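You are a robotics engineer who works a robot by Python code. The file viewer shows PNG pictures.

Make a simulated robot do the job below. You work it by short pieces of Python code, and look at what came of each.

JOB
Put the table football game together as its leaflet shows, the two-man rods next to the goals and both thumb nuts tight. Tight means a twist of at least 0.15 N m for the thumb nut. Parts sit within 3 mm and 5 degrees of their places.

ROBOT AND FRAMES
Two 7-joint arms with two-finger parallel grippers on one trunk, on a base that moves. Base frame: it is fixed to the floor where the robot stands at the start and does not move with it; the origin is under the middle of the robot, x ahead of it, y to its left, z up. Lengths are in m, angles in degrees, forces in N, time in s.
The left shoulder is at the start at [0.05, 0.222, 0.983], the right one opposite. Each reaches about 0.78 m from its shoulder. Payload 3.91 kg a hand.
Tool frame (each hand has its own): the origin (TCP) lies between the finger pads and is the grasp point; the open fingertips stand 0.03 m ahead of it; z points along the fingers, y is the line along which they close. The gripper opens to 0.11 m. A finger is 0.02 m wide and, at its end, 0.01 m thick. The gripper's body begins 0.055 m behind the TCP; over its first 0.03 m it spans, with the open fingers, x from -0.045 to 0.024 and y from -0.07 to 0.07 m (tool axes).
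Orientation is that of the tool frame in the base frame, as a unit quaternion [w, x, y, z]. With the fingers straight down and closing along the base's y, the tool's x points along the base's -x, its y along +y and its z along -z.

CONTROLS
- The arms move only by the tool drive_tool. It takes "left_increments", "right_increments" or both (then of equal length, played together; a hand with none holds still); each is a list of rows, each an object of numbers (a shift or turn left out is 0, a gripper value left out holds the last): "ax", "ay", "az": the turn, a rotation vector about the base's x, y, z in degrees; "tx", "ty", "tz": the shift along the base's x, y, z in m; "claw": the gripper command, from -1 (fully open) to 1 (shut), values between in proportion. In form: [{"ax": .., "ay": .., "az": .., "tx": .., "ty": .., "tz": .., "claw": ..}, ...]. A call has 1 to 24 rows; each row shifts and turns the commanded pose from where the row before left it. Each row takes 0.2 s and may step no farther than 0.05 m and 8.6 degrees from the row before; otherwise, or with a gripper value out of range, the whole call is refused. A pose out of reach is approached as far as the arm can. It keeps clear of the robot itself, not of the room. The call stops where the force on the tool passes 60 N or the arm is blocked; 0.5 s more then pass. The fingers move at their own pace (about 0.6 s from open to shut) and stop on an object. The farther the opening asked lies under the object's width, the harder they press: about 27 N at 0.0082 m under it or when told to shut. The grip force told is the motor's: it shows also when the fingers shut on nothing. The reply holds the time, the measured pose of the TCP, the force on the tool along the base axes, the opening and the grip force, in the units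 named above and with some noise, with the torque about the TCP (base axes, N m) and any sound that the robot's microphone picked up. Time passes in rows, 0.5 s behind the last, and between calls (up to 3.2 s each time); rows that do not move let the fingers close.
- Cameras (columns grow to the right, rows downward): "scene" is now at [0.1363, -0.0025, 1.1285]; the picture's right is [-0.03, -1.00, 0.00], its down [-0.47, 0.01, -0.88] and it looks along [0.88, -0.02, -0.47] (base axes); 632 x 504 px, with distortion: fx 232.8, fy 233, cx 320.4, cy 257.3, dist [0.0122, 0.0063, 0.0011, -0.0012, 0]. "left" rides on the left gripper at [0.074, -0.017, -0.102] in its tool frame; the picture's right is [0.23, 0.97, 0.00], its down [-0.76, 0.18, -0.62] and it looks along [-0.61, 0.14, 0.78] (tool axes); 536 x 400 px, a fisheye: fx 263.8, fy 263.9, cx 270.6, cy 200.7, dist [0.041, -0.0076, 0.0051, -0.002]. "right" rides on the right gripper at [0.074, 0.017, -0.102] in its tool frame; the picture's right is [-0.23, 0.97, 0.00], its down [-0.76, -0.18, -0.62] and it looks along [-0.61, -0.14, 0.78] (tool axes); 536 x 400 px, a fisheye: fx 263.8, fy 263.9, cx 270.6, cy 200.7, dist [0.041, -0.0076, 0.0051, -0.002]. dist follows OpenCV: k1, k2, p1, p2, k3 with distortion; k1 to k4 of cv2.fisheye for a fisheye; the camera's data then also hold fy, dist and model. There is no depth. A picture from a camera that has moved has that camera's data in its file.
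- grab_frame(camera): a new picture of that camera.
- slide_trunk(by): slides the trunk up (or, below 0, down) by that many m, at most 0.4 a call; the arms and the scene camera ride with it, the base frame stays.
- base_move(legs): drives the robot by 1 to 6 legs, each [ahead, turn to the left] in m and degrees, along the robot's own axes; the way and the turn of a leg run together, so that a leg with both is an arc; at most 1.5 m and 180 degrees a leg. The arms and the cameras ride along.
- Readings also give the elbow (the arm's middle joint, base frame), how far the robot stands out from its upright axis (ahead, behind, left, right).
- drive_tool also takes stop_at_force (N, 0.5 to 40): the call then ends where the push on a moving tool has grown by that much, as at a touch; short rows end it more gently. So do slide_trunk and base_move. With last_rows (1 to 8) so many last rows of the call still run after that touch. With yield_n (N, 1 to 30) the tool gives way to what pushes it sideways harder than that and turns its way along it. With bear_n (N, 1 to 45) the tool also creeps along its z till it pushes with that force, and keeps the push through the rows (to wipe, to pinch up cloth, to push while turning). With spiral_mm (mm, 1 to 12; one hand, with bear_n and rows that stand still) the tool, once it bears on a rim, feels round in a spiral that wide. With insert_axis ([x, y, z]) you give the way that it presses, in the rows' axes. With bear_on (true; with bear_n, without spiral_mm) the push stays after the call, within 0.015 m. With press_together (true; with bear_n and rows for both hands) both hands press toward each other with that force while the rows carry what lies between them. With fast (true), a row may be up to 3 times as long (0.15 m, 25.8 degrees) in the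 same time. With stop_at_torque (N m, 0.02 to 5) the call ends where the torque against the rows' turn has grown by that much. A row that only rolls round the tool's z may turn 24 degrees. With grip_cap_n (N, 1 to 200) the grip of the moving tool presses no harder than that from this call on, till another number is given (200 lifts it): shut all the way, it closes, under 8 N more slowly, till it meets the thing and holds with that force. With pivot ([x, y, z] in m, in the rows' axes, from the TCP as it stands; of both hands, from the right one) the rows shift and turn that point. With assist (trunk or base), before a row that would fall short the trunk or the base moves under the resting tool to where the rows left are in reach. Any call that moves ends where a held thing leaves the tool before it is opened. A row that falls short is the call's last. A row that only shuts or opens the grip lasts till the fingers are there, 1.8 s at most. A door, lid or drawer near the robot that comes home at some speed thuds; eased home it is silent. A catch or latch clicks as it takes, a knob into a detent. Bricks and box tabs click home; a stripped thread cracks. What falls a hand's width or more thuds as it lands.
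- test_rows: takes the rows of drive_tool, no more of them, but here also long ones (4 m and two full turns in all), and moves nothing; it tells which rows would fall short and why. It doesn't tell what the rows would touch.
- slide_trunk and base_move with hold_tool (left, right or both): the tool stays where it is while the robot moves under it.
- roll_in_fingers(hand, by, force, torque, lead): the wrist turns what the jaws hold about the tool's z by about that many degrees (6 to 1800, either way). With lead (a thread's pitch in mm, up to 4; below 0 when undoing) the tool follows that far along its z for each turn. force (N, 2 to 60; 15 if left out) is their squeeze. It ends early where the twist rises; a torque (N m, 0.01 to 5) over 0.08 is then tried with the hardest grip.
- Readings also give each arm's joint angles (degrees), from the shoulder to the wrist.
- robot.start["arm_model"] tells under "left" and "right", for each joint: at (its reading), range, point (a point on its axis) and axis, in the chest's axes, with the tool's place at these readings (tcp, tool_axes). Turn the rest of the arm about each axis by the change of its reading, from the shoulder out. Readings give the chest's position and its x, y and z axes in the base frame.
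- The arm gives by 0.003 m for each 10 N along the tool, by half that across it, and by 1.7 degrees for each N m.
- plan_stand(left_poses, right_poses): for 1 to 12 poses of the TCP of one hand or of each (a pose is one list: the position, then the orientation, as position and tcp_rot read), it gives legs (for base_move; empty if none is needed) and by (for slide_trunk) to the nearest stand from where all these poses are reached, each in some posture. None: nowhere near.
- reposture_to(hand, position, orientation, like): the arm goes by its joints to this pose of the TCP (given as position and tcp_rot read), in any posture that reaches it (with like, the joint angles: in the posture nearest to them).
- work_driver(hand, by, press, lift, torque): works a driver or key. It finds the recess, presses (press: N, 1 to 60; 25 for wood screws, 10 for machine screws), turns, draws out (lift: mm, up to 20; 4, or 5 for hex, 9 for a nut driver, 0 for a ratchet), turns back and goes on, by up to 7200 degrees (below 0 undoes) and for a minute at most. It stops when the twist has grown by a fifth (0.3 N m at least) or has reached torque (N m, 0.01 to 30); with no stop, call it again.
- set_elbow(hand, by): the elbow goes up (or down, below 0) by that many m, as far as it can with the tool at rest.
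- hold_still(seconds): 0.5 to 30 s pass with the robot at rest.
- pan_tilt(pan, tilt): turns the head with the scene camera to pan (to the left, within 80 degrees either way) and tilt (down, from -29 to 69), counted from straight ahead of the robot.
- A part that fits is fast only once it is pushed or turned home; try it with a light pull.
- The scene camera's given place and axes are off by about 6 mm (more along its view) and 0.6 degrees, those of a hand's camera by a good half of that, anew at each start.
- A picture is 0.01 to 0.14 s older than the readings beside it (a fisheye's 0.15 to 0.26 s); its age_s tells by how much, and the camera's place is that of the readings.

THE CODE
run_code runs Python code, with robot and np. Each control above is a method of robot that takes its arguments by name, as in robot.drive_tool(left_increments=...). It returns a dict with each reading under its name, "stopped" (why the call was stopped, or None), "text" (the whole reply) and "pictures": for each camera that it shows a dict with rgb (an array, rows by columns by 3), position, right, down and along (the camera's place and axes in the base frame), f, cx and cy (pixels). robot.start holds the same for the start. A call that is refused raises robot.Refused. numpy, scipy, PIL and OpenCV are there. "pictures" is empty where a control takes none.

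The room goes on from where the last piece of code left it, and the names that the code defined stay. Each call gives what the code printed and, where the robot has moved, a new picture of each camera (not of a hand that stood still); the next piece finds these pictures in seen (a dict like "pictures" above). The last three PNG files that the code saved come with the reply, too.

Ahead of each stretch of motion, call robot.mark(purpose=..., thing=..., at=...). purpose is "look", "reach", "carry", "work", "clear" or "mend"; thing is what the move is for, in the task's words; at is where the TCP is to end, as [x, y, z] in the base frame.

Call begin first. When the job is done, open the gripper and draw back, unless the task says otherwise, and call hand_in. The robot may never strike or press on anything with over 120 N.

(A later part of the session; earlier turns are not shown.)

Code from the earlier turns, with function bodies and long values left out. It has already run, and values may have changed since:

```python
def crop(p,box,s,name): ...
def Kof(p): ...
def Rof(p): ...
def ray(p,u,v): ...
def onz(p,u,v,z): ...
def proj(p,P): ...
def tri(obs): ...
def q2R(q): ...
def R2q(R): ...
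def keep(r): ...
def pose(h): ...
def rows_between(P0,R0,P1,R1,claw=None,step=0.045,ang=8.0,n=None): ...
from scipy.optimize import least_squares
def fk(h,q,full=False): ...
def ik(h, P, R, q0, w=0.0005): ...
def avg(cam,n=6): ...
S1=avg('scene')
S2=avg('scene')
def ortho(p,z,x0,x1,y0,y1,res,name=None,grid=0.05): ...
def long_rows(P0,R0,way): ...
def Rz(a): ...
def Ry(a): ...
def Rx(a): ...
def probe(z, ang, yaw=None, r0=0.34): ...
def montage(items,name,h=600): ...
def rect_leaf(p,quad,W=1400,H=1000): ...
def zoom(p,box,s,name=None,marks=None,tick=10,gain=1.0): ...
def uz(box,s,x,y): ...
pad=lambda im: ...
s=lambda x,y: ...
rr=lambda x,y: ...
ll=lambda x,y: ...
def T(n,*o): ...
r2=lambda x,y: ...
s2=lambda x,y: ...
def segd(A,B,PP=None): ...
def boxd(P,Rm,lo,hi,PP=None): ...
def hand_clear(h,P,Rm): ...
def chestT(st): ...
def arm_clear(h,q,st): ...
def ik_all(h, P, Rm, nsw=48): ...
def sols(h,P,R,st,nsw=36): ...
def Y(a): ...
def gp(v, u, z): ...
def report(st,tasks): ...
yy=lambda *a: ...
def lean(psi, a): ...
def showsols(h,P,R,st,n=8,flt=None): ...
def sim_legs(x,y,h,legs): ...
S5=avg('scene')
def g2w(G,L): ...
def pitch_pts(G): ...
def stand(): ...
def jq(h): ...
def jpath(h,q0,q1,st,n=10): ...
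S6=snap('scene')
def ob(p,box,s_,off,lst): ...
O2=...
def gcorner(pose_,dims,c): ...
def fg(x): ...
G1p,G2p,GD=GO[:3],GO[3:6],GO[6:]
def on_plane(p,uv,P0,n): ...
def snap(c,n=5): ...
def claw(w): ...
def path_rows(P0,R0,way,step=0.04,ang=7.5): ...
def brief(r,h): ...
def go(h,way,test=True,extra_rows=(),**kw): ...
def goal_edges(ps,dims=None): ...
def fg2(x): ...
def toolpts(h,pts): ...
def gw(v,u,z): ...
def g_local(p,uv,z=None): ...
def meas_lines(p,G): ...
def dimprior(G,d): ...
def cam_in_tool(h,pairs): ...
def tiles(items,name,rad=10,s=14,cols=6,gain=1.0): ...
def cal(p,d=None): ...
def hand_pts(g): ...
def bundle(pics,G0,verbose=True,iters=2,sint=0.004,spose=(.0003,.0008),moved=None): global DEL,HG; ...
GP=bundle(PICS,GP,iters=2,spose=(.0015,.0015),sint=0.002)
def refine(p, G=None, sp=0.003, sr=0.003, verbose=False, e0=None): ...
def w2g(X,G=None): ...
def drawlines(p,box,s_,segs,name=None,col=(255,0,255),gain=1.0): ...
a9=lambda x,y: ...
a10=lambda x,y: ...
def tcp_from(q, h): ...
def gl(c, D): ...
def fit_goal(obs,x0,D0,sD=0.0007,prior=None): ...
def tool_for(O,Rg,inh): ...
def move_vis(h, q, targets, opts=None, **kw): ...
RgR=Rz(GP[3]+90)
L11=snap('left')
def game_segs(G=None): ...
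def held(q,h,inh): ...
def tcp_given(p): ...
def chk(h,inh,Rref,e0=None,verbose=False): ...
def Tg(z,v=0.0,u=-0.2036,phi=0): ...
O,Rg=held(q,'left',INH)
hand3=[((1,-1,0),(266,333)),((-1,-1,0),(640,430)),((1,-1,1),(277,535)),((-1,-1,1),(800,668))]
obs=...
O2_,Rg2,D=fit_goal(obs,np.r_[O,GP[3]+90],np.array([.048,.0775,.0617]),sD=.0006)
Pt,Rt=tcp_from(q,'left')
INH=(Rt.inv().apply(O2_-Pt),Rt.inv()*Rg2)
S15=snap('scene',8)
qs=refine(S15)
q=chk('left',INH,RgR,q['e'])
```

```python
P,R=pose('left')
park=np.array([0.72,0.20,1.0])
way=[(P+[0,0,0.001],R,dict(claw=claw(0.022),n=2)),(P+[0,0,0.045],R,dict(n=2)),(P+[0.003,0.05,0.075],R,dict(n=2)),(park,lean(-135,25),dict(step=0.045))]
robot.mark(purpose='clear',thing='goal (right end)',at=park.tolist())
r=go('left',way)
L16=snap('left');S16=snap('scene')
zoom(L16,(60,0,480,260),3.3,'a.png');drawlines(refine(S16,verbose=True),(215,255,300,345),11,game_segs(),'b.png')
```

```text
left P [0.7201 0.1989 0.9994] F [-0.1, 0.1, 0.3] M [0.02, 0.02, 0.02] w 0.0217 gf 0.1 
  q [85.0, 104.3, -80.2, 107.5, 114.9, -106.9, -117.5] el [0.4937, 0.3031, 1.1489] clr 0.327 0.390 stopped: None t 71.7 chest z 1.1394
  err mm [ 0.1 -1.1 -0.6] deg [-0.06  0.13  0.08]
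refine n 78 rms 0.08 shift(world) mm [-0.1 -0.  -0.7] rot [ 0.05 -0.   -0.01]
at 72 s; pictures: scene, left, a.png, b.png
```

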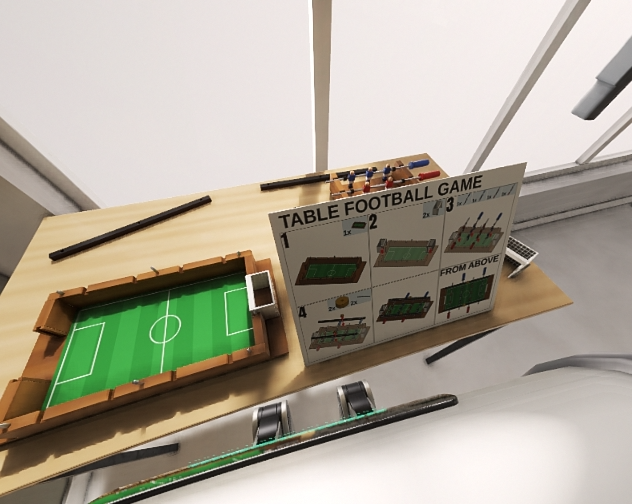

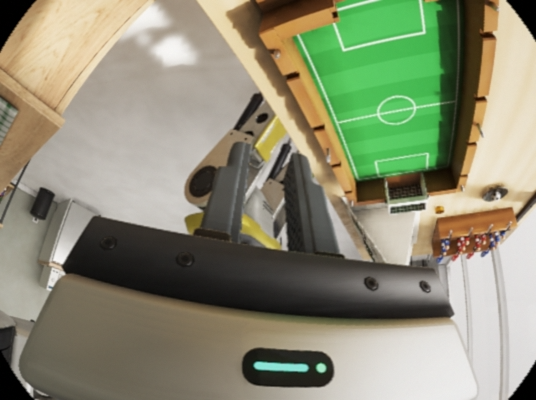

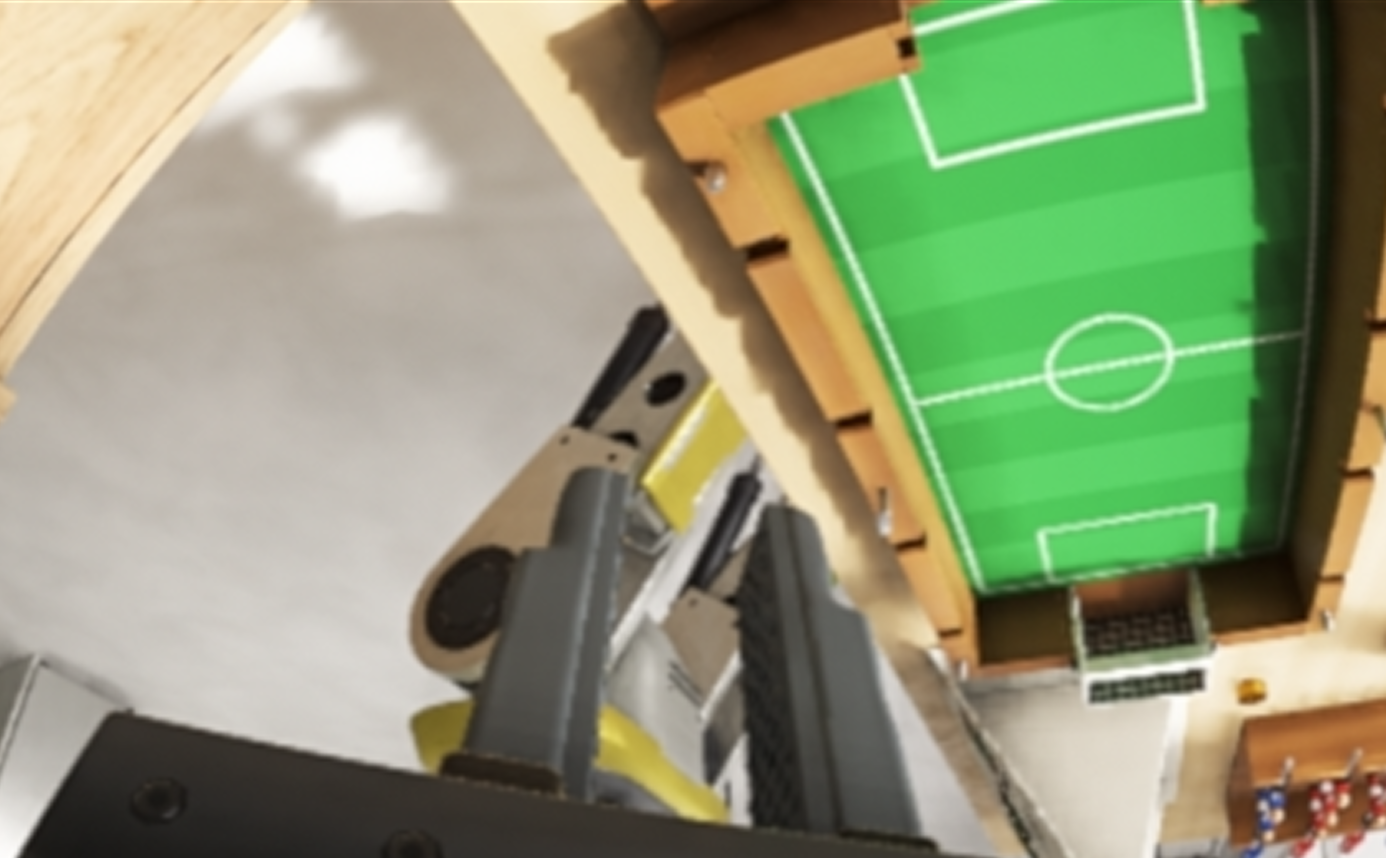

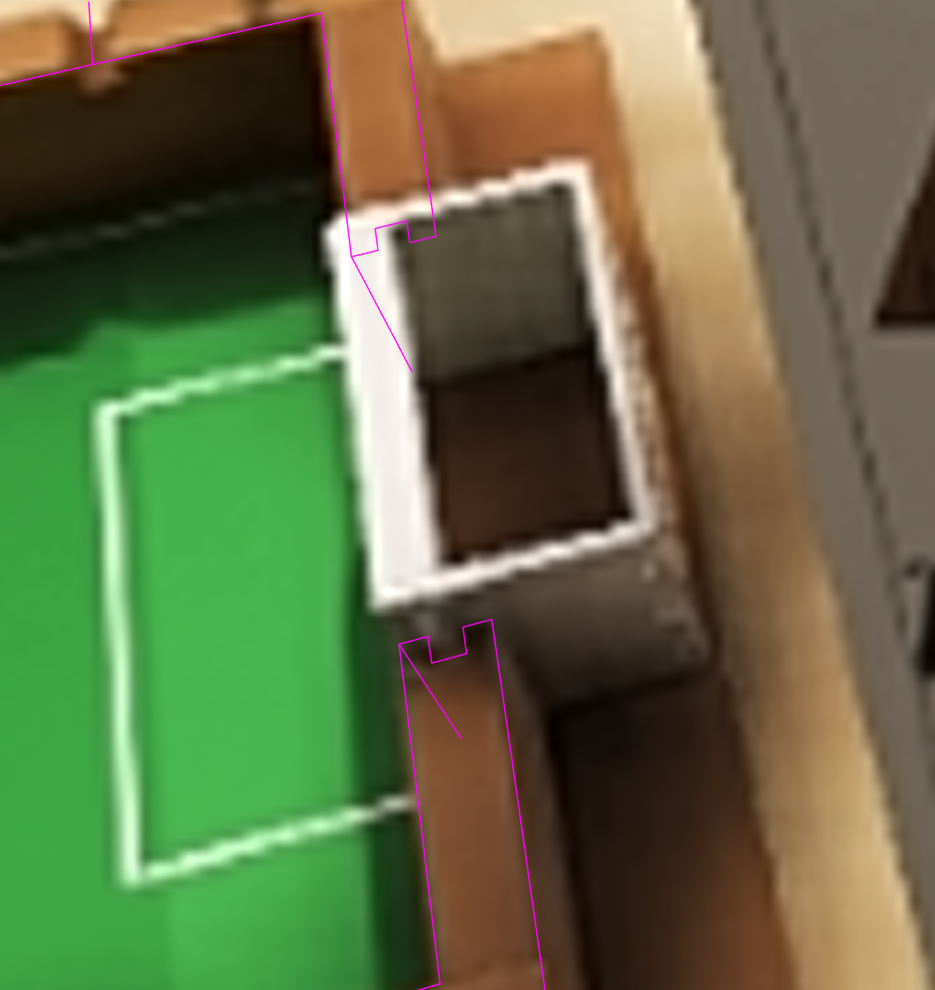

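```python
st=stand();c,Rc=chestT(st);q16=cal(L16)
def rob(X): return Rc.T@(np.array(X)-[c[0],c[1],0])
def on_y(p,uv,y): return rob(on_plane(p,uv,np.array([c[0],c[1],0])+Rc@[0,y,0],Rc@[0,1,0]))
u16=lambda x,y:uz((60,0),3.3,x,y)
for n,uv in [('hip centre',(465,598)),('hip top',(455,678)),('hip back',(408,620)),('thigh plate corner',(572,428)),('thigh plate corner2',(630,455)),('yellow corner',(408,715)),('yellow front',(728,820))]:
    print(n,[on_y(q16,u16(*uv),y).round(3) for y in(0.10,0.14,0.18)])
print('right thigh corner',[on_y(q16,u16(688,590),y).round(3) for y in(-0.03,-0.06,-0.09)])
for uv in[(258,408),(286,402),(340,392),(368,385)]: print([rob(onz(cal(S16),*uv,z)).round(3) for z in(.4,.5,.6)])
print('table edge',[onz(cal(S16),*uv,0.7565) for uv in[(0,488),(200,427),(400,360),(569,304)]])
zoom(S16,(0,290,600,504),2.5,'a.png')
zoom(L11,(170,140,360,260),7,'b.png')
```

```text
hip centre [array([-0.139,  0.1  ,  0.72 ]), array([-0.102,  0.14 ,  0.75 ]), array([-0.064,  0.18 ,  0.78 ])]
hip top [array([-0.13 ,  0.1  ,  0.792]), array([-0.093,  0.14 ,  0.816]), array([-0.056,  0.18 ,  0.839])]
hip back [array([-0.197,  0.1  ,  0.732]), array([-0.154,  0.14 ,  0.76 ]), array([-0.112,  0.18 ,  0.789])]
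thigh plate corner [array([-0.069,  0.1  ,  0.559]), array([-0.038,  0.14 ,  0.603]), array([-0.007,  0.18 ,  0.647])]
thigh plate corner2 [array([-0.006,  0.1  ,  0.607]), array([0.02 , 0.14 , 0.647]), array([0.046, 0.18 , 0.687])]
yellow corner [array([-0.169,  0.1  ,  0.82 ]), array([-0.129,  0.14 ,  0.841]), array([-0.089,  0.18 ,  0.862])]
yellow front [array([0.101, 0.1  , 0.91 ]), array([0.118, 0.14 , 0.923]), array([0.134, 0.18 , 0.936])]
right thigh corner [array([-0.006, -0.03 ,  0.656]), array([-0.021, -0.06 ,  0.635]), array([-0.037, -0.09 ,  0.614])]
[array([0.184, 0.169, 0.4  ]), array([0.176, 0.148, 0.5  ]), array([0.168, 0.126, 0.6  ])]
[array([0.181, 0.084, 0.4  ]), array([0.173, 0.073, 0.5  ]), array([0.165, 0.062, 0.6  ])]
[array([ 0.169, -0.085,  0.4  ]), array([ 0.163, -0.076,  0.5  ]), array([ 0.156, -0.067,  0.6  ])]
[array([ 0.169, -0.177,  0.4  ]), array([ 0.162, -0.158,  0.5  ]), array([ 0.156, -0.138,  0.6  ])]
table edge [array([0.6338, 0.2204, 0.7565]), array([ 0.5885, -0.045 ,  0.7565]), array([ 0.5466, -0.4149,  0.7565]), array([ 0.5054, -0.8246,  0.7565])]
at 72 s; pictures: a.png, b.png
```

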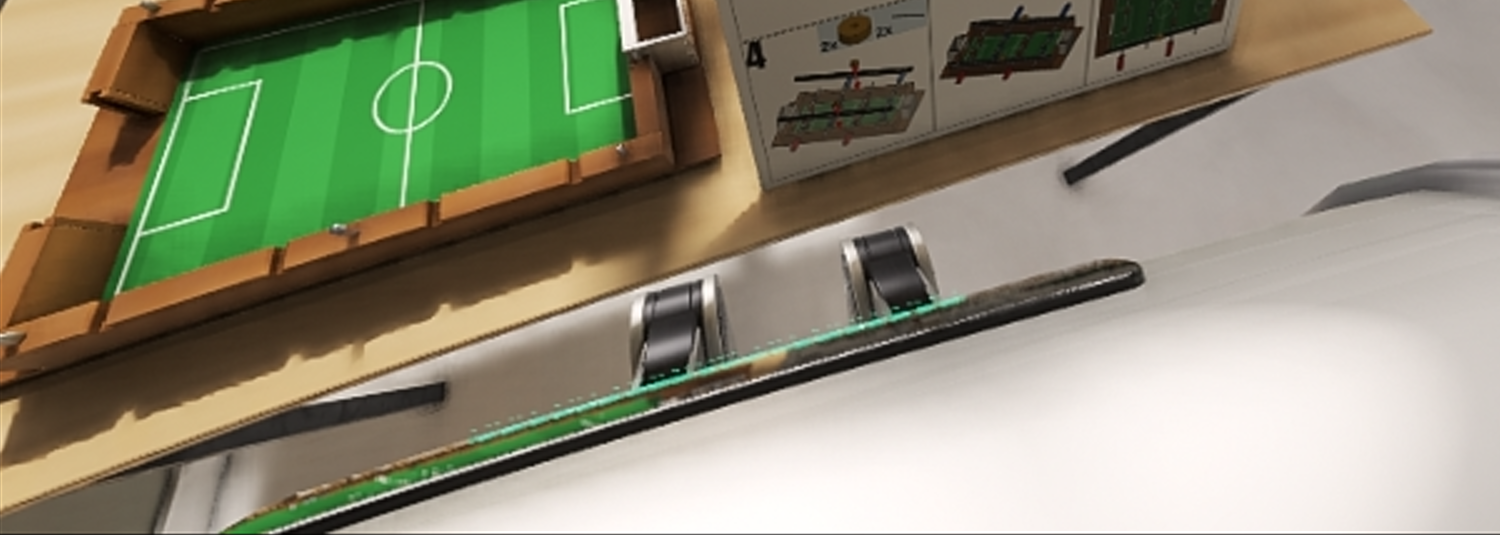

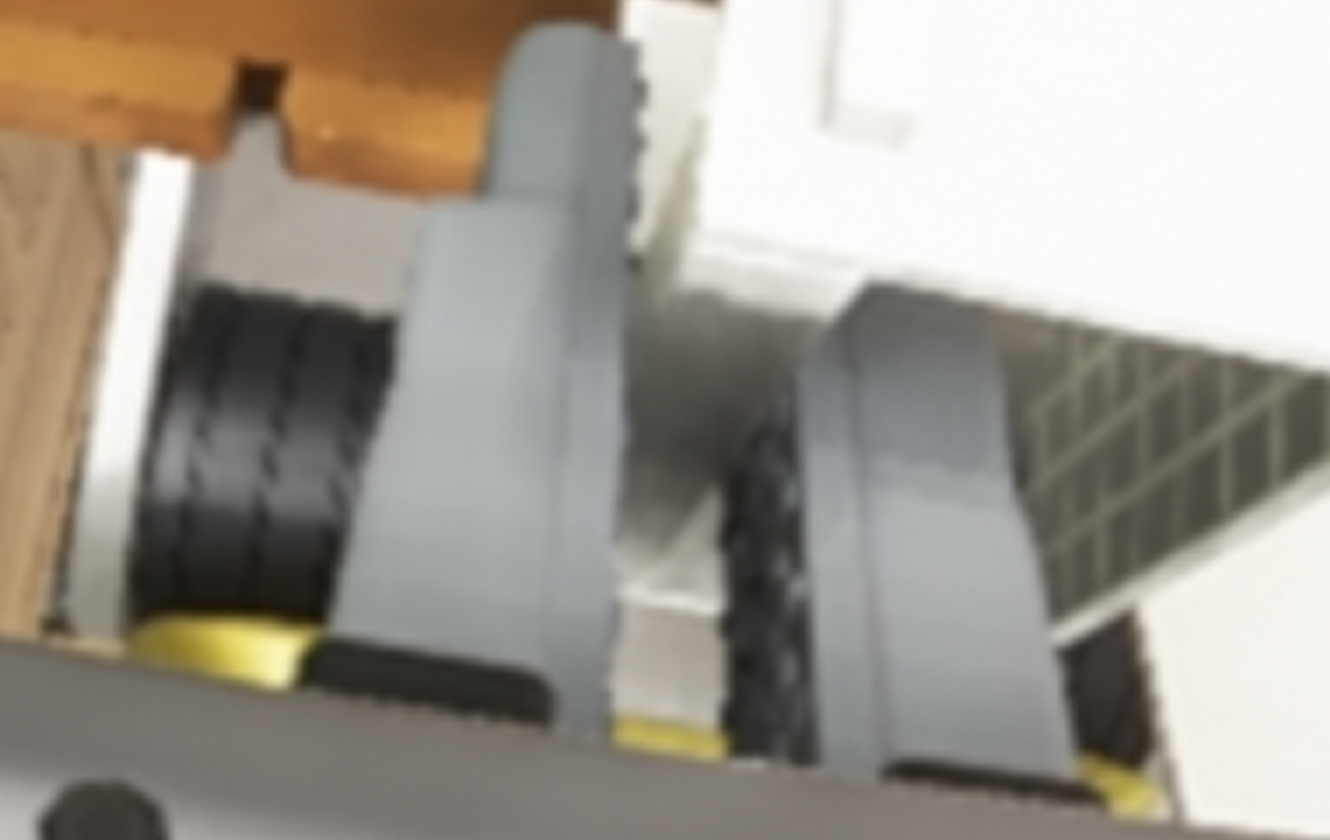

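```python
print('table edge',[onz(cal(S16),*uz((0,290),2.5,*uv),0.7565) for uv in[(20,505),(500,327),(1000,168),(1430,35)]])
# update the leaflet model with calibrated corners
TL=np.array([0.757,-0.258,1.020])
TR,e=tri([(cal(S1),591,179),(cal(S2),545,264),(cal(S5),495,201.5),(cal(S6),526.3,164)]);print(TR,e)
BL=onz(cal(S16),*uz((0,290),2.5,765,187),0.757);BR=onz(cal(S16),*uz((0,290),2.5,1228,55),0.757);print(BL,BR)
a,b=np.meshgrid(np.linspace(0,1,44),np.linspace(0,1,32))
LEAF=((TL*(1-a)[...,None]+TR*a[...,None])*(1-b)[...,None]+(BL*(1-a)[...,None]+BR*a[...,None])*b[...,None]).reshape(-1,3)
def hand_clear(h,P,Rm):
    sg=1 if h=='right' else -1
    return min(boxd(P,Rm,(-.025,-.06,-.11),(.025,.06,-.05)),boxd(P,Rm,(-.047,-.02,-.11),(0,.02,-.05)),boxd(P,Rm,(-.012,-.04,-.055),(.012,.04,.03)),
               segd(P+Rm@[.074,sg*.017,-.102],P+Rm@[.09,sg*.02,-.125])-.026, segd(P+Rm@[0,0,-.12],P+Rm@[0,0,-.2])-.045)
s_=least_squares(lambda x:np.concatenate([proj(cal(p),gcorner(x[:3],[.048,.0775,.062,x[3]],c))[0]-uv for p,uv,c in O2]+[[(x[3]-.7565)/.002]]),np.r_[G2p,.7565]);print(s_.x);G2p=s_.x[:3]
g2P=np.array([G2p[0],G2p[1],0.816])+Rz(G2p[2]).apply([0.019,0,0])
P,R=pose('right');psi2=G2p[2]+90-360
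def curve(pts,N):
    from scipy.interpolate import PchipInterpolator
    pts=np.array(pts,float);d=np.r_[0,np.cumsum(np.linalg.norm(np.diff(pts,axis=0),axis=1))]
    return PchipInterpolator(d/d[-1],pts)(np.arange(1,N+1)/N)
N=20;C=curve([P,[0.63,-0.75,1.12],[0.635,-0.765,1.03],g2P+[0,0,0.09]],N)
way=[(C[i],Y(-9.8+(psi2+9.8)*(i+1)/N),dict(n=1,claw=claw(0.04))) for i in range(N)]
print([round(hand_clear('right',w[0],w[1].as_matrix()),3) for w in way])
print(robot.test_rows(right_increments=path_rows(P,R,way+[(g2P,Y(psi2),dict(n=2))]))['text'])
```

```text
table edge [array([0.624 , 0.2091, 0.7565]), array([ 0.5973, -0.0458,  0.7565]), array([ 0.5509, -0.4177,  0.7565]), array([ 0.503 , -0.8305,  0.7565])]
[ 0.7066 -0.6737  1.0203] [array([ 0.7, -0.2]), array([-0.,  0.]), array([-0.3,  0.3]), array([-0.4, -0.2])]
[ 0.6086 -0.2422  0.757 ] [ 0.5541 -0.6536  0.757 ]
[  0.6491  -0.7706 105.2537   0.7563]
[np.float64(0.116), np.float64(0.112), np.float64(0.106), np.float64(0.103), np.float64(0.102), np.float64(0.1), np.float64(0.096), np.float64(0.091), np.float64(0.087), np.float64(0.085), np.float64(0.088), np.float64(0.092), np.float64(0.084), np.float64(0.069), np.float64(0.056), np.float64(0.046), np.float64(0.04), np.float64(0.04), np.float64(0.039), np.float64(0.025)]
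right hand would fall short: row 1, 2, 3, 4, 5 (row 1: joint 1, 6 at its end (1 is at the shoulder); short by 0.016 m and 5.0 degrees; another posture of the arm reaches the last pose; with assist the robot looks for a place from which the rows are in reach)
at 72 s; pictures: scene
```

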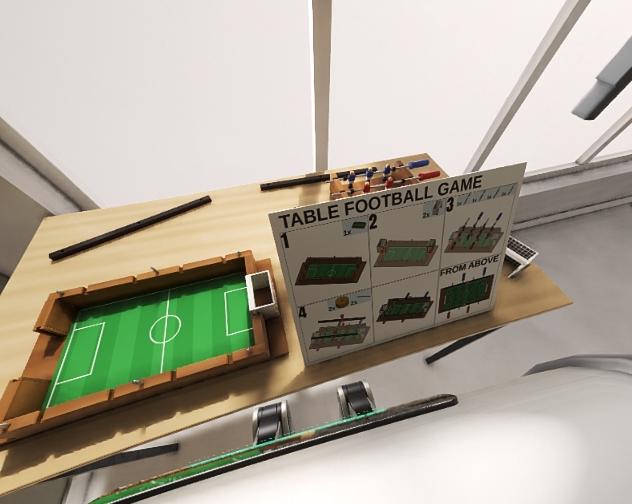

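```python
st=stand()
tP=np.array([0.635,-0.785,0.97]);tR=Y(psi2)
showsols('right',tP,tR,st,12,lambda q:q[5]>0)
print('grasp');showsols('right',g2P,tR,st,12,lambda q:q[5]>0)
o=[x for x in sols('right',tP,tR,st) if x[4][5]>0 and 85<x[4][0]<125];print(o[0][4])
jpath('right',jq('right'),o[0][4],st)
```

```text
m37 a0.137 h0.073 [ 20 107 -31  98 -76  78 -25] [ 0.36 -0.72  1.22]
   m33 a0.137 h0.073 [  9 113 -28  98 -69  71 -28] [ 0.37 -0.71  1.25]
   m29 a0.137 h0.073 [ 39 101 -43  98 -82  85 -24] [ 0.35 -0.72  1.18]
   m29 a0.132 h0.073 [ 122    6  114   98   58   62 -115] [ 0.66 -0.53  1.29]
   m27 a0.137 h0.073 [  1 120 -27  98 -61  64 -31] [ 0.39 -0.69  1.28]
   m26 a0.136 h0.073 [ 129   10  120   98   49   55 -109] [ 0.64 -0.54  1.31]
   m26 a0.126 h0.073 [ 115    4  108   98   66   68 -118] [ 0.68 -0.52  1.26]
   m24 a0.116 h0.073 [ 108    2  102   98   74   76 -121] [ 0.69 -0.51  1.23]
   m23 a0.103 h0.073 [ 100    1   95   98   80   83 -123] [ 0.7  -0.51  1.19]
   m23 a0.077 h0.073 [  93    0   89   98   87   91 -124] [ 0.71 -0.51  1.16]
   m21 a0.137 h0.073 [ 83  97 -80  98 -89  93 -23] [ 0.35 -0.72  1.14]
   m21 a0.137 h0.073 [ 135   14  126   98   38   50 -102] [ 0.61 -0.56  1.33]
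grasp
   m39 a0.039 h0.021 [ -22   80    6   99 -102   75  -17] [ 0.37 -0.72  1.08]
   m32 a0.039 h0.021 [ -18   72    9   99 -108   82  -20] [ 0.36 -0.71  1.05]
   m38 a0.039 h0.021 [-28  87   4  99 -96  67 -16] [ 0.38 -0.73  1.12]
   m25 a0.039 h0.021 [ -15   65   12   99 -115   90  -22] [ 0.36 -0.7   1.02]
   m40 a0.039 h0.021 [-26  95  -4  99 -90  60 -16] [ 0.4  -0.73  1.15]
   m18 a0.039 h0.021 [ -11   58   15   99 -121   96  -26] [ 0.36 -0.68  0.98]
   m35 a0.039 h0.021 [-30 102  -6  99 -84  52 -16] [ 0.42 -0.73  1.18]
   m31 a0.039 h0.021 [-34 109  -9  99 -76  45 -18] [ 0.44 -0.72  1.21]
   m28 a0.039 h0.021 [-38 117 -13  99 -67  37 -22] [ 0.47 -0.71  1.23]
   m23 a0.039 h0.021 [-41 124 -16  99 -55  31 -29] [ 0.5  -0.7   1.25]
   m15 a0.039 h0.021 [-45 131 -20  99 -38  25 -40] [ 0.53 -0.68  1.26]
   m12 a0.039 h0.021 [  -7   51   19   99 -128  103  -30] [ 0.37 -0.66  0.95]
[ 122.0121    6.3831  114.4343   98.3799   58.2714   61.5193 -114.553 ]
   [ 0.65 -0.64  1.16] z [ 0. -0. -1.] el [ 0.4  -0.72  1.22] clr 0.26 0.12
   [ 0.65 -0.56  1.26] z [ 0.3   0.11 -0.95] el [ 0.41 -0.71  1.25] clr 0.27 0.22
   [ 0.6  -0.46  1.34] z [ 0.44  0.31 -0.84] el [ 0.43 -0.69  1.28] clr 0.27 0.30
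   [ 0.5  -0.38  1.38] z [ 0.4   0.54 -0.74] el [ 0.45 -0.68  1.31] clr 0.27 0.38
   [ 0.38 -0.36  1.39] z [ 0.18  0.69 -0.7 ] el [ 0.47 -0.66  1.32] clr 0.27 0.47
   [ 0.26 -0.41  1.36] z [-0.12  0.69 -0.71] el [ 0.5  -0.64  1.33] clr 0.27 0.54
   [ 0.19 -0.52  1.31] z [-0.38  0.53 -0.76] el [ 0.53 -0.63  1.34] clr 0.27 0.53
   [ 0.21 -0.66  1.25] z [-0.49  0.26 -0.83] el [ 0.56 -0.61  1.33] clr 0.26 0.46
   [ 0.31 -0.78  1.16] z [-0.42  0.02 -0.91] el [ 0.6  -0.59  1.32] clr 0.24 0.36
   [ 0.47 -0.83  1.07] z [-0.22 -0.08 -0.97] el [ 0.63 -0.56  1.31] clr 0.22 0.23
   [ 0.64 -0.78  0.97] z [ 0.  0. -1.] el [ 0.66 -0.53  1.29] clr 0.13 0.07
at 72 s; pictures: none, as the robot has not moved
```

```python
o=[x for x in sols('right',tP,tR,st,72) if x[4][5]>0 and 25<x[4][0]<70 and x[4][2]<0];print([x[4].round() for x in o])
qT=o[len(o)//2][4];jpath('right',jq('right'),qT,st)
```

```text
[array([ 28., 103., -35.,  98., -79.,  82., -25.]), array([ 39., 101., -43.,  98., -82.,  85., -24.]), array([ 56.,  98., -57.,  98., -86.,  89., -24.])]
   [ 0.65 -0.64  1.16] z [ 0. -0. -1.] el [ 0.4  -0.72  1.22] clr 0.26 0.12
   [ 0.66 -0.65  1.13] z [ 0.01  0.06 -1.  ] el [ 0.41 -0.73  1.2 ] clr 0.24 0.09
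   [ 0.67 -0.65  1.11] z [ 0.01  0.12 -0.99] el [ 0.41 -0.73  1.18] clr 0.21 0.06
   [ 0.68 -0.66  1.08] z [ 0.02  0.17 -0.99] el [ 0.41 -0.73  1.17] clr 0.19 0.03
   [ 0.68 -0.67  1.06] z [ 0.03  0.2  -0.98] el [ 0.4  -0.73  1.15] clr 0.17 0.01
   [ 0.68 -0.68  1.03] z [ 0.04  0.22 -0.98] el [ 0.39 -0.73  1.15] clr 0.15 0.00
   [ 0.67 -0.7   1.01] z [ 0.05  0.21 -0.98] el [ 0.38 -0.73  1.14] clr 0.14 0.01
   [ 0.66 -0.72  0.99] z [ 0.05  0.18 -0.98] el [ 0.37 -0.73  1.15] clr 0.13 0.03
   [ 0.65 -0.74  0.98] z [ 0.04  0.14 -0.99] el [ 0.36 -0.73  1.15] clr 0.13 0.05
   [ 0.64 -0.76  0.97] z [ 0.02  0.07 -1.  ] el [ 0.35 -0.72  1.17] clr 0.13 0.06
   [ 0.63 -0.78  0.97] z [-0. -0. -1.] el [ 0.35 -0.72  1.18] clr 0.14 0.07
at 72 s; pictures: none, as the robot has not moved
```

```python
tP=np.array([0.63,-0.80,1.11])
o=[x for x in sols('right',tP,tR,st,72) if x[4][5]>0 and x[4][2]<0 and x[4][0]>20];print([x[4].round() for x in o])
qT=min(o,key=lambda x:abs(x[4][0]-100))[4];print(qT);jpath('right',jq('right'),qT,st)
```

```text
[]
Traceback (most recent call last):
  File "code63", line 4, in <module>
    qT=min(o,key=lambda x:abs(x[4][0]-100))[4];print(qT);jpath('right',jq('right'),qT,st)
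       ~~~^^^^^^^^^^^^^^^^^^^^^^^^^^^^^^^^^
ValueError: min() iterable argument is empty
at 72 s; pictures: none, as the robot has not moved
```

```python
def jclear(h,q0,q1,st,n=16):
    return np.min([arm_clear(h,q0+(q1-q0)*t,st)[:2] for t in np.linspace(0,1,n)],0)
for tP in ([0.60,-0.80,1.03],[0.58,-0.84,1.0],[0.56,-0.80,1.02],[0.60,-0.84,1.04]):
    o=[x for x in sols('right',tP,tR,st,72) if x[4][5]>0 and x[4][2]<0 and x[4][0]>10]
    print(tP)
    for x in o[::2]: print('  ',x[4].round(),jclear('right',jq('right'),x[4],st))
```

```text
[0.6, -0.8, 1.03]
   [ 31. 114. -36.  97. -70.  84. -32.] [0.1612 0.0047]
   [ 21. 120. -34.  97. -63.  77. -35.] [0.1537 0.0039]
   [ 17. 123. -34.  97. -60.  74. -37.] [0.1507 0.0048]
   [ 13. 126. -35.  97. -56.  71. -39.] [0.1474 0.0058]
   [ 65. 103. -55.  97. -83.  99. -28.] [0.1797 0.0171]
   [ 99. 100. -83.  97. -89. 107. -28.] [0.1926 0.0387]
   [ 139.  101. -115.   97.  -96.  114.  -28.] [0.2025 0.0625]
[0.58, -0.84, 1.0]
   [ 35. 112. -45.  91. -72.  81. -40.] [0.1532 0.    ]
   [ 23. 117. -42.  91. -65.  75. -43.] [0.145 0.   ]
   [ 18. 119. -41.  91. -61.  72. -44.] [0.1415 0.    ]
   [ 13. 122. -41.  91. -57.  68. -46.] [0.1388 0.    ]
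   [ 74. 104. -69.  91. -86.  96. -37.] [0.176  0.0188]
   [105. 102. -92.  91. -93. 103. -37.] [0.1909 0.0404]
   [ 136.  104. -114.   91. -100.  110.  -38.] [0.2044 0.0619]
[0.56, -0.8, 1.02]
   [ 49. 116. -53. 102. -74.  86. -34.] [0.159  0.0067]
   [ 37. 121. -48. 102. -67.  79. -36.] [0.1504 0.0048]
   [ 31. 123. -47. 102. -64.  75. -38.] [0.146  0.0032]
   [ 26. 126. -46. 102. -60.  71. -40.] [0.1425 0.0036]
   [ 75. 110. -67. 102. -83.  98. -31.] [0.1758 0.0176]
   [ 85. 109. -74. 102. -86. 102. -31.] [0.1824 0.0246]
   [ 97. 108. -82. 102. -89. 105. -31.] [0.1893 0.0323]
   [123. 108. -99. 102. -95. 113. -31.] [0.2024 0.0512]
[0.6, -0.84, 1.04]
   [ 20. 115. -30.  86. -66.  84. -41.] [0.1664 0.0017]
   [ 25. 112. -31.  86. -70.  87. -39.] [0.171  0.0068]
   [ 30. 109. -32.  86. -74.  90. -38.] [0.1759 0.0087]
   [ 44. 103. -38.  86. -81.  97. -37.] [0.1853 0.0225]
   [ 70.  98. -57.  86. -88. 104. -36.] [0.1976 0.0427]
   [ 121.   97. -100.   86.  -95.  111.  -36.] [0.2159 0.069 ]
at 72 s; pictures: none, as the robot has not moved
```

```python
tP=np.array([0.60,-0.84,1.04])
o=[x for x in sols('right',tP,tR,st,144) if x[4][5]>0 and x[4][2]<0 and x[4][0]>20]
qT=min(o,key=lambda x:abs(x[4][0]-105))[4];print(qT,jclear('right',jq('right'),qT,st))
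robot.mark(purpose='reach',thing='goal (beside the leaflet)',at=g2P.tolist())
r=keep(robot.reposture_to(hand='right',position=tP.tolist(),orientation=R2q(tR),like=[float(x) for x in qT]));brief(r,'right')
r=go('right',[(g2P+[-0.004,-0.01,0.085],tR,dict(claw=claw(0.034),step=0.03))])
R17=snap('right')
zoom(R17,(130,20,430,260),4.5,'a.png',marks=proj(cal(R17),goal_edges(G2p,[.048,.0775,.062,.7563])))
```

```text
[107.0701  96.8387 -87.423   86.4672 -93.3708 109.3508 -36.1463] [0.2111 0.0622]
right P [ 0.5993 -0.8399  1.0399] F [-0.8, 0.4, 0.6] M [0.0, -0.01, -0.03] w 0.11 gf 0.1 
  q [126.4, 97.5, -104.1, 86.7, -96.2, 111.7, -36.6] el [0.3545, -0.7234, 1.1272] clr 0.228 0.155 stopped: None t 74.5 chest z 1.1399
right P [ 0.641  -0.762   0.9003] F [-0.1, -0.5, 0.6] M [0.01, 0.03, -0.01] w 0.0339 gf 0.0 
  q [111.5, 96.6, -118.7, 101.8, -93.7, 83.4, -19.0] el [0.3559, -0.7212, 1.1254] clr 0.077 0.034 stopped: None t 76.2 chest z 1.1401
  err mm [ 0.9  0.3 -0.7] deg [ 0.21  0.14 -0.08]
at 76 s; pictures: scene, right, a.png
```

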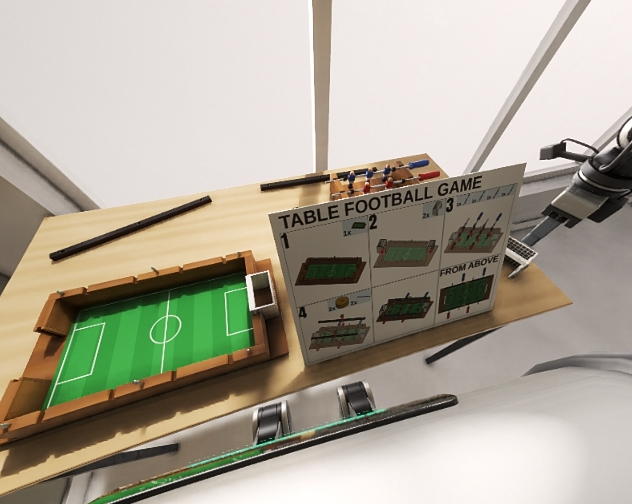

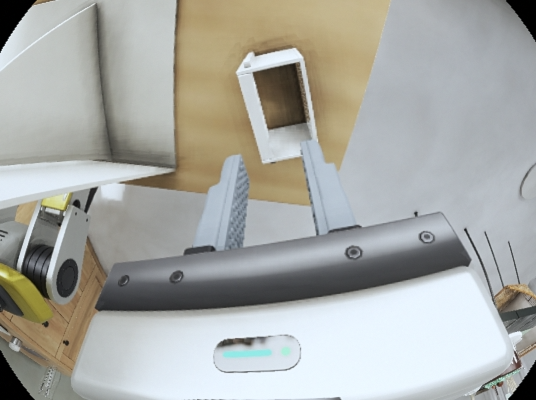

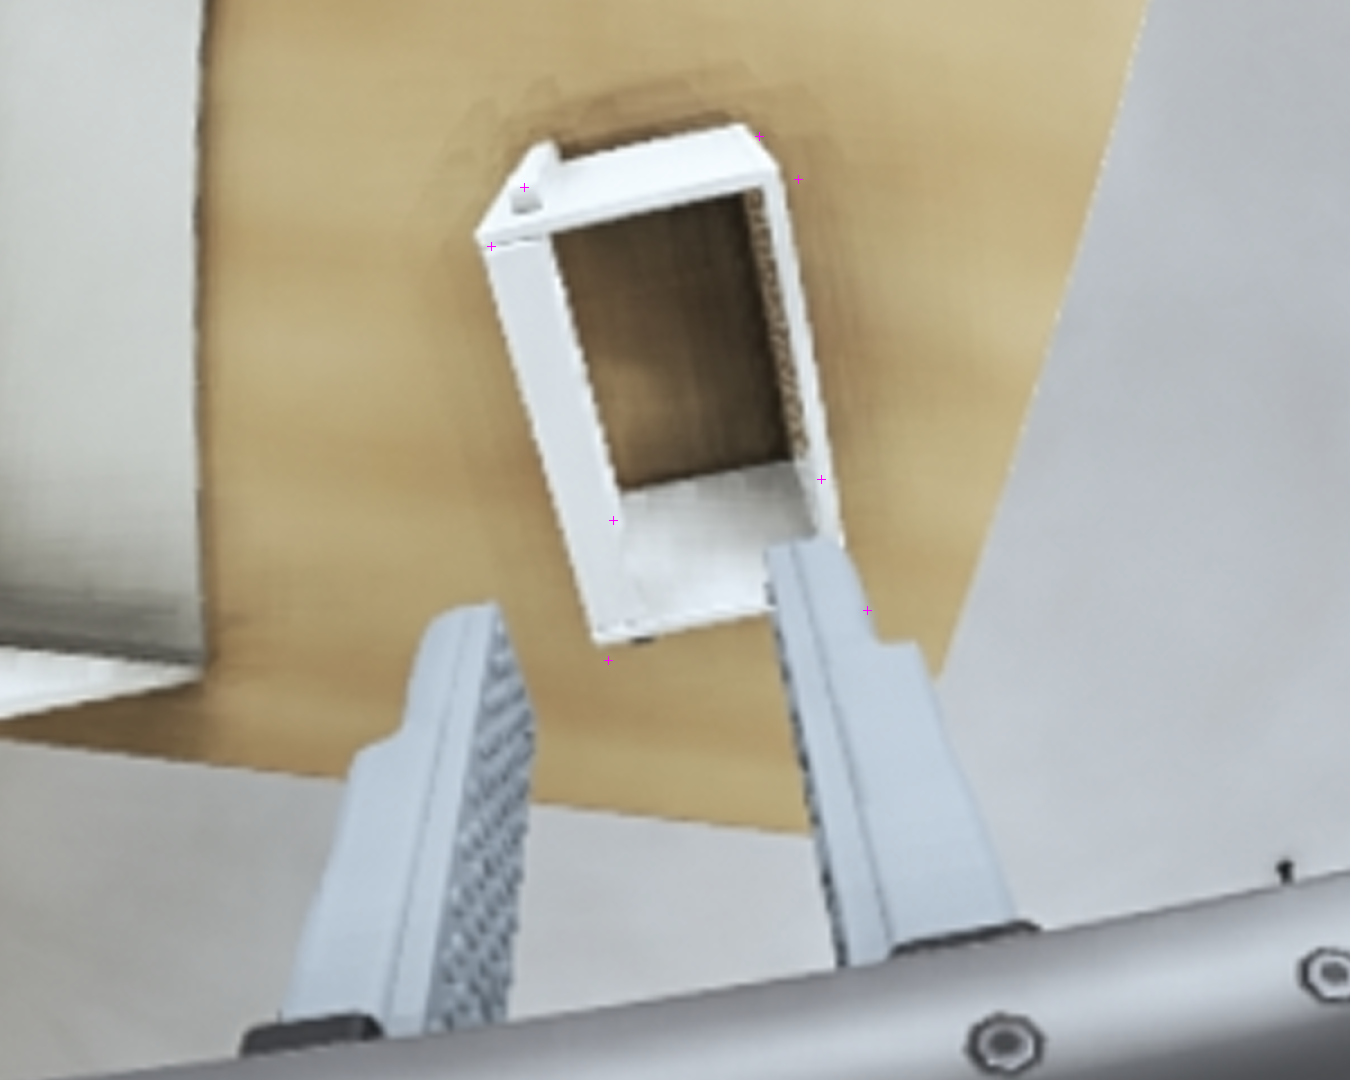

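```python
O17=ob(R17,(130,20),4.5,0,[((1,-1,1),(477,238)),((-1,-1,1),(779,168)),((1,1,1),(594,644)),((-1,-1,0),(743,123)),((-.87,.92,0),(790,461)),((.57,-.92,1),(552,236)),((-.87,-.92,1),(765,186))])
s_=least_squares(lambda x:np.concatenate([proj(cal(p),gcorner(x[:3],[.048,.0775,.062,x[3]],c))[0]-uv for p,uv,c in O17]+[[(x[3]-.7565)/.004]]),np.r_[G2p,.7565]);print(s_.x,s_.fun.round(1));G2n=s_.x
g2P=np.array([G2n[0],G2n[1],G2n[3]+0.062])+Rz(G2n[2]).apply([0.019,0.0,0]);tR=Y(G2n[2]+90)
r=move_vis('right',cal(R17),[(g2P+[0,0,0.04],tR),(g2P,tR)],[dict(step=0.02),dict(step=0.012)],stop_at_force=None) if False else move_vis('right',cal(R17),[(g2P+[0,0,0.04],tR),(g2P,tR)],[dict(step=0.02),dict(step=0.012)])
R18=snap('right');zoom(R18,(150,50,400,270),5,'a.png',marks=proj(cal(R18),goal_edges(G2n,[.048,.0775,.062,G2n[3]])))
```

```text
[  0.6505  -0.7681 105.1664   0.7535] [ 0.  -1.   0.3 -0.3  0.2  0.2  0.6  0.9  0.7 -0.5 -1.3  0.  -0.2  0.8 -0.8]
right P [ 0.6469 -0.7494  0.8158] F [-0.1, 0.6, -0.2] M [0.02, -0.01, 0.0] w 0.0339 gf 0.0 
  q [100.7, 89.8, -126.8, 98.4, -93.8, 64.1, -15.5] el [0.3891, -0.7284, 1.134] clr 0.037 0.020 stopped: None t 77.9 chest z 1.1401
  err mm [ 0.6 -0.1  1.1] deg [ 0.11 -0.05  0.11]
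at 78 s; pictures: scene, right, a.png
```

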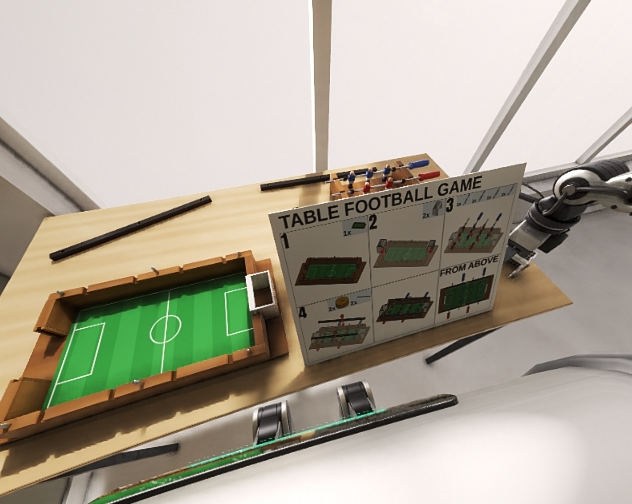

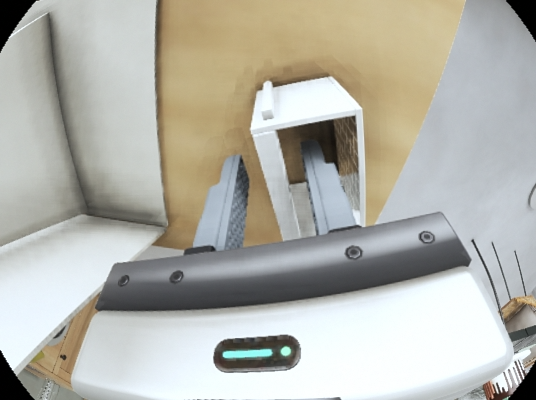

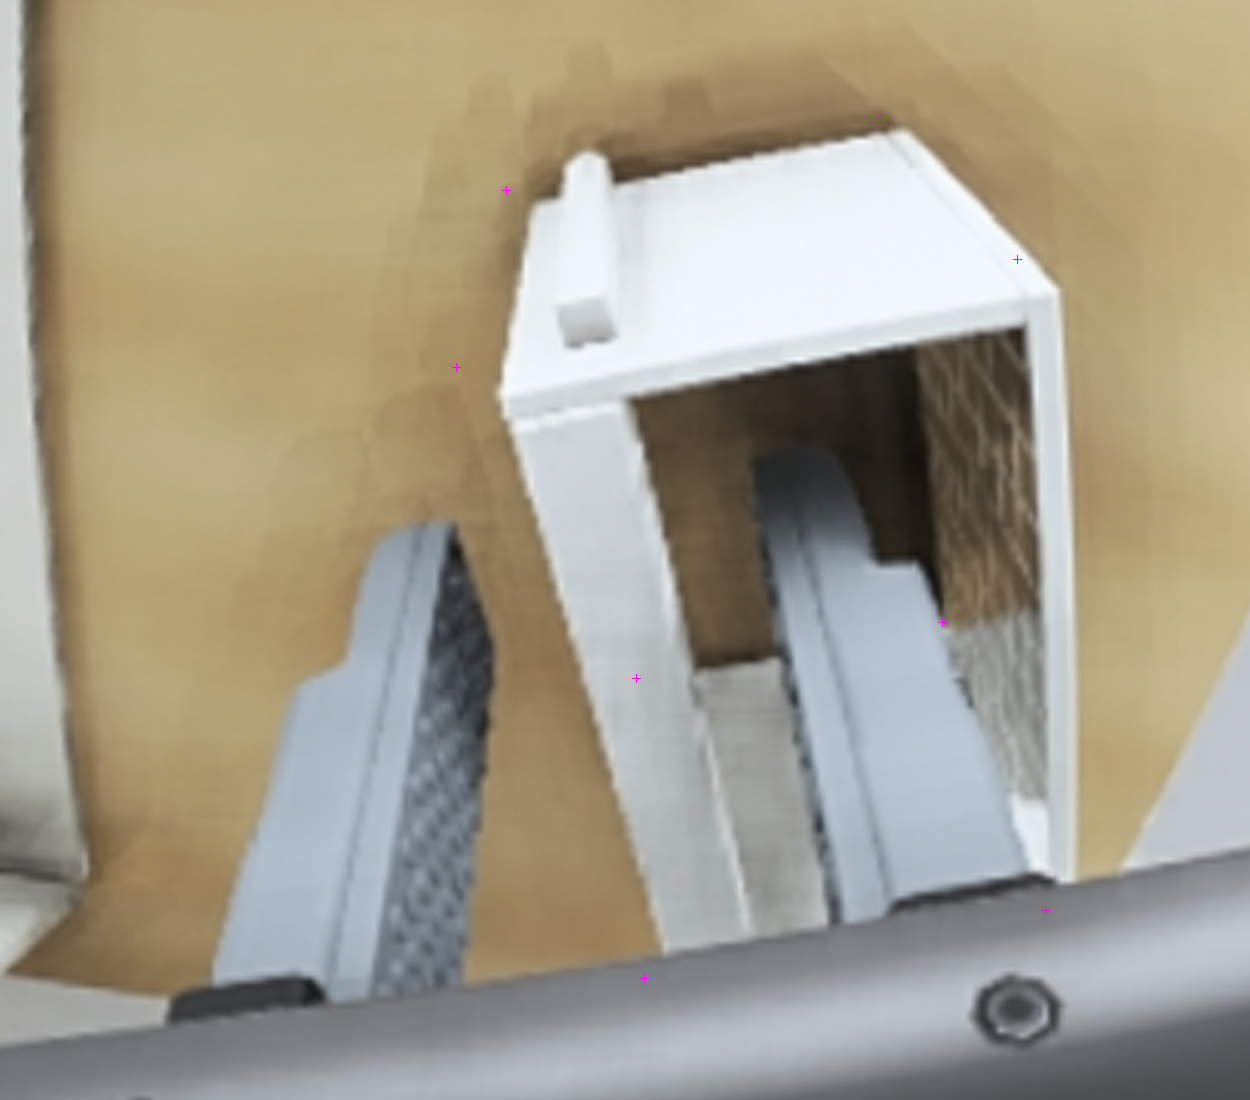

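```python
P,R=pose('right');Pg=P+Rz(105).apply([-0.003,0,0])
r=go('right',[(Pg,R,dict(claw=claw(0.024),n=2))],extra_rows=[dict(claw=1.0),{}])
R19=snap('right');P19=pose('right')
zoom(R19,(200,50,400,270),5,'a.png',gain=.6)
for st_ in[(0.41,-0.206,45,1.14),(0.41,-0.206,45,1.18)]:
    print(st_)
    for P_,R_ in[(gw(0,.184,.83),Y(-6.4)),(gw(0,.184,.89),Y(-6.4))]: showsols('right',P_,R_,st_,4,lambda q:q[5]>0)
```

```text
right P [ 0.647  -0.7534  0.8142] F [0.1, -0.8, -0.2] M [-0.04, 0.04, -0.01] w 0.009 gf 26.3 
  q [100.5, 89.6, -126.8, 97.8, -93.4, 64.0, -16.1] el [0.3896, -0.7324, 1.1319] clr 0.039 0.022 stopped: None t 79.2 chest z 1.1401
  >> left_mean force: [-0.03, -0.05, 0.0]
  >> right_mean force: [0.25, -0.14, -0.07]
  err mm [-0.7 -1.1 -1.6] deg [0. 0. 0.]
(0.41, -0.206, 45, 1.14)
   m20 a0.057 h0.382 [ 79  -2 -97  43 -92  78 -83] [ 0.79 -0.1   1.08]
   m20 a0.050 h0.382 [  76   -2  -88   43 -102   81  -83] [ 0.78 -0.1   1.07]
   m20 a0.065 h0.382 [  83   -3 -106   43  -83   74  -83] [ 0.79 -0.1   1.1 ]
   m18 a0.073 h0.382 [  86   -4 -115   43  -74   70  -84] [ 0.78 -0.09  1.11]
   m23 a0.060 h0.382 [ 82   0 -87  49 -98  87 -80] [ 0.8  -0.11  1.1 ]
   m23 a0.068 h0.382 [ 86   0 -96  49 -89  83 -80] [ 0.8  -0.11  1.12]
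   m22 a0.077 h0.382 [  90    0 -105   49  -80   79  -81] [ 0.8  -0.1   1.13]
   m21 a0.086 h0.382 [  94   -2 -114   49  -71   75  -82] [ 0.79 -0.1   1.15]
(0.41, -0.206, 45, 1.18)
   m17 a0.077 h0.382 [  72   -5  -88   36 -103   77  -87] [ 0.77 -0.1   1.09]
   m17 a0.083 h0.382 [ 75  -5 -98  36 -94  74 -86] [ 0.77 -0.09  1.1 ]
   m17 a0.072 h0.382 [  69   -5  -79   36 -113   80  -88] [ 0.76 -0.1   1.08]
   m17 a0.090 h0.382 [  78   -6 -107   36  -85   71  -86] [ 0.77 -0.09  1.11]
   m22 a0.085 h0.382 [  78   -1  -88   45 -101   83  -82] [ 0.79 -0.1   1.12]
   m21 a0.093 h0.382 [ 82  -1 -97  45 -91  79 -82] [ 0.79 -0.1   1.13]
   m21 a0.077 h0.382 [  74   -1  -78   45 -110   87  -83] [ 0.79 -0.11  1.1 ]
   m21 a0.102 h0.382 [  85   -2 -106   45  -82   75  -82] [ 0.79 -0.1   1.15]
at 79 s; pictures: scene, right, a.png
```

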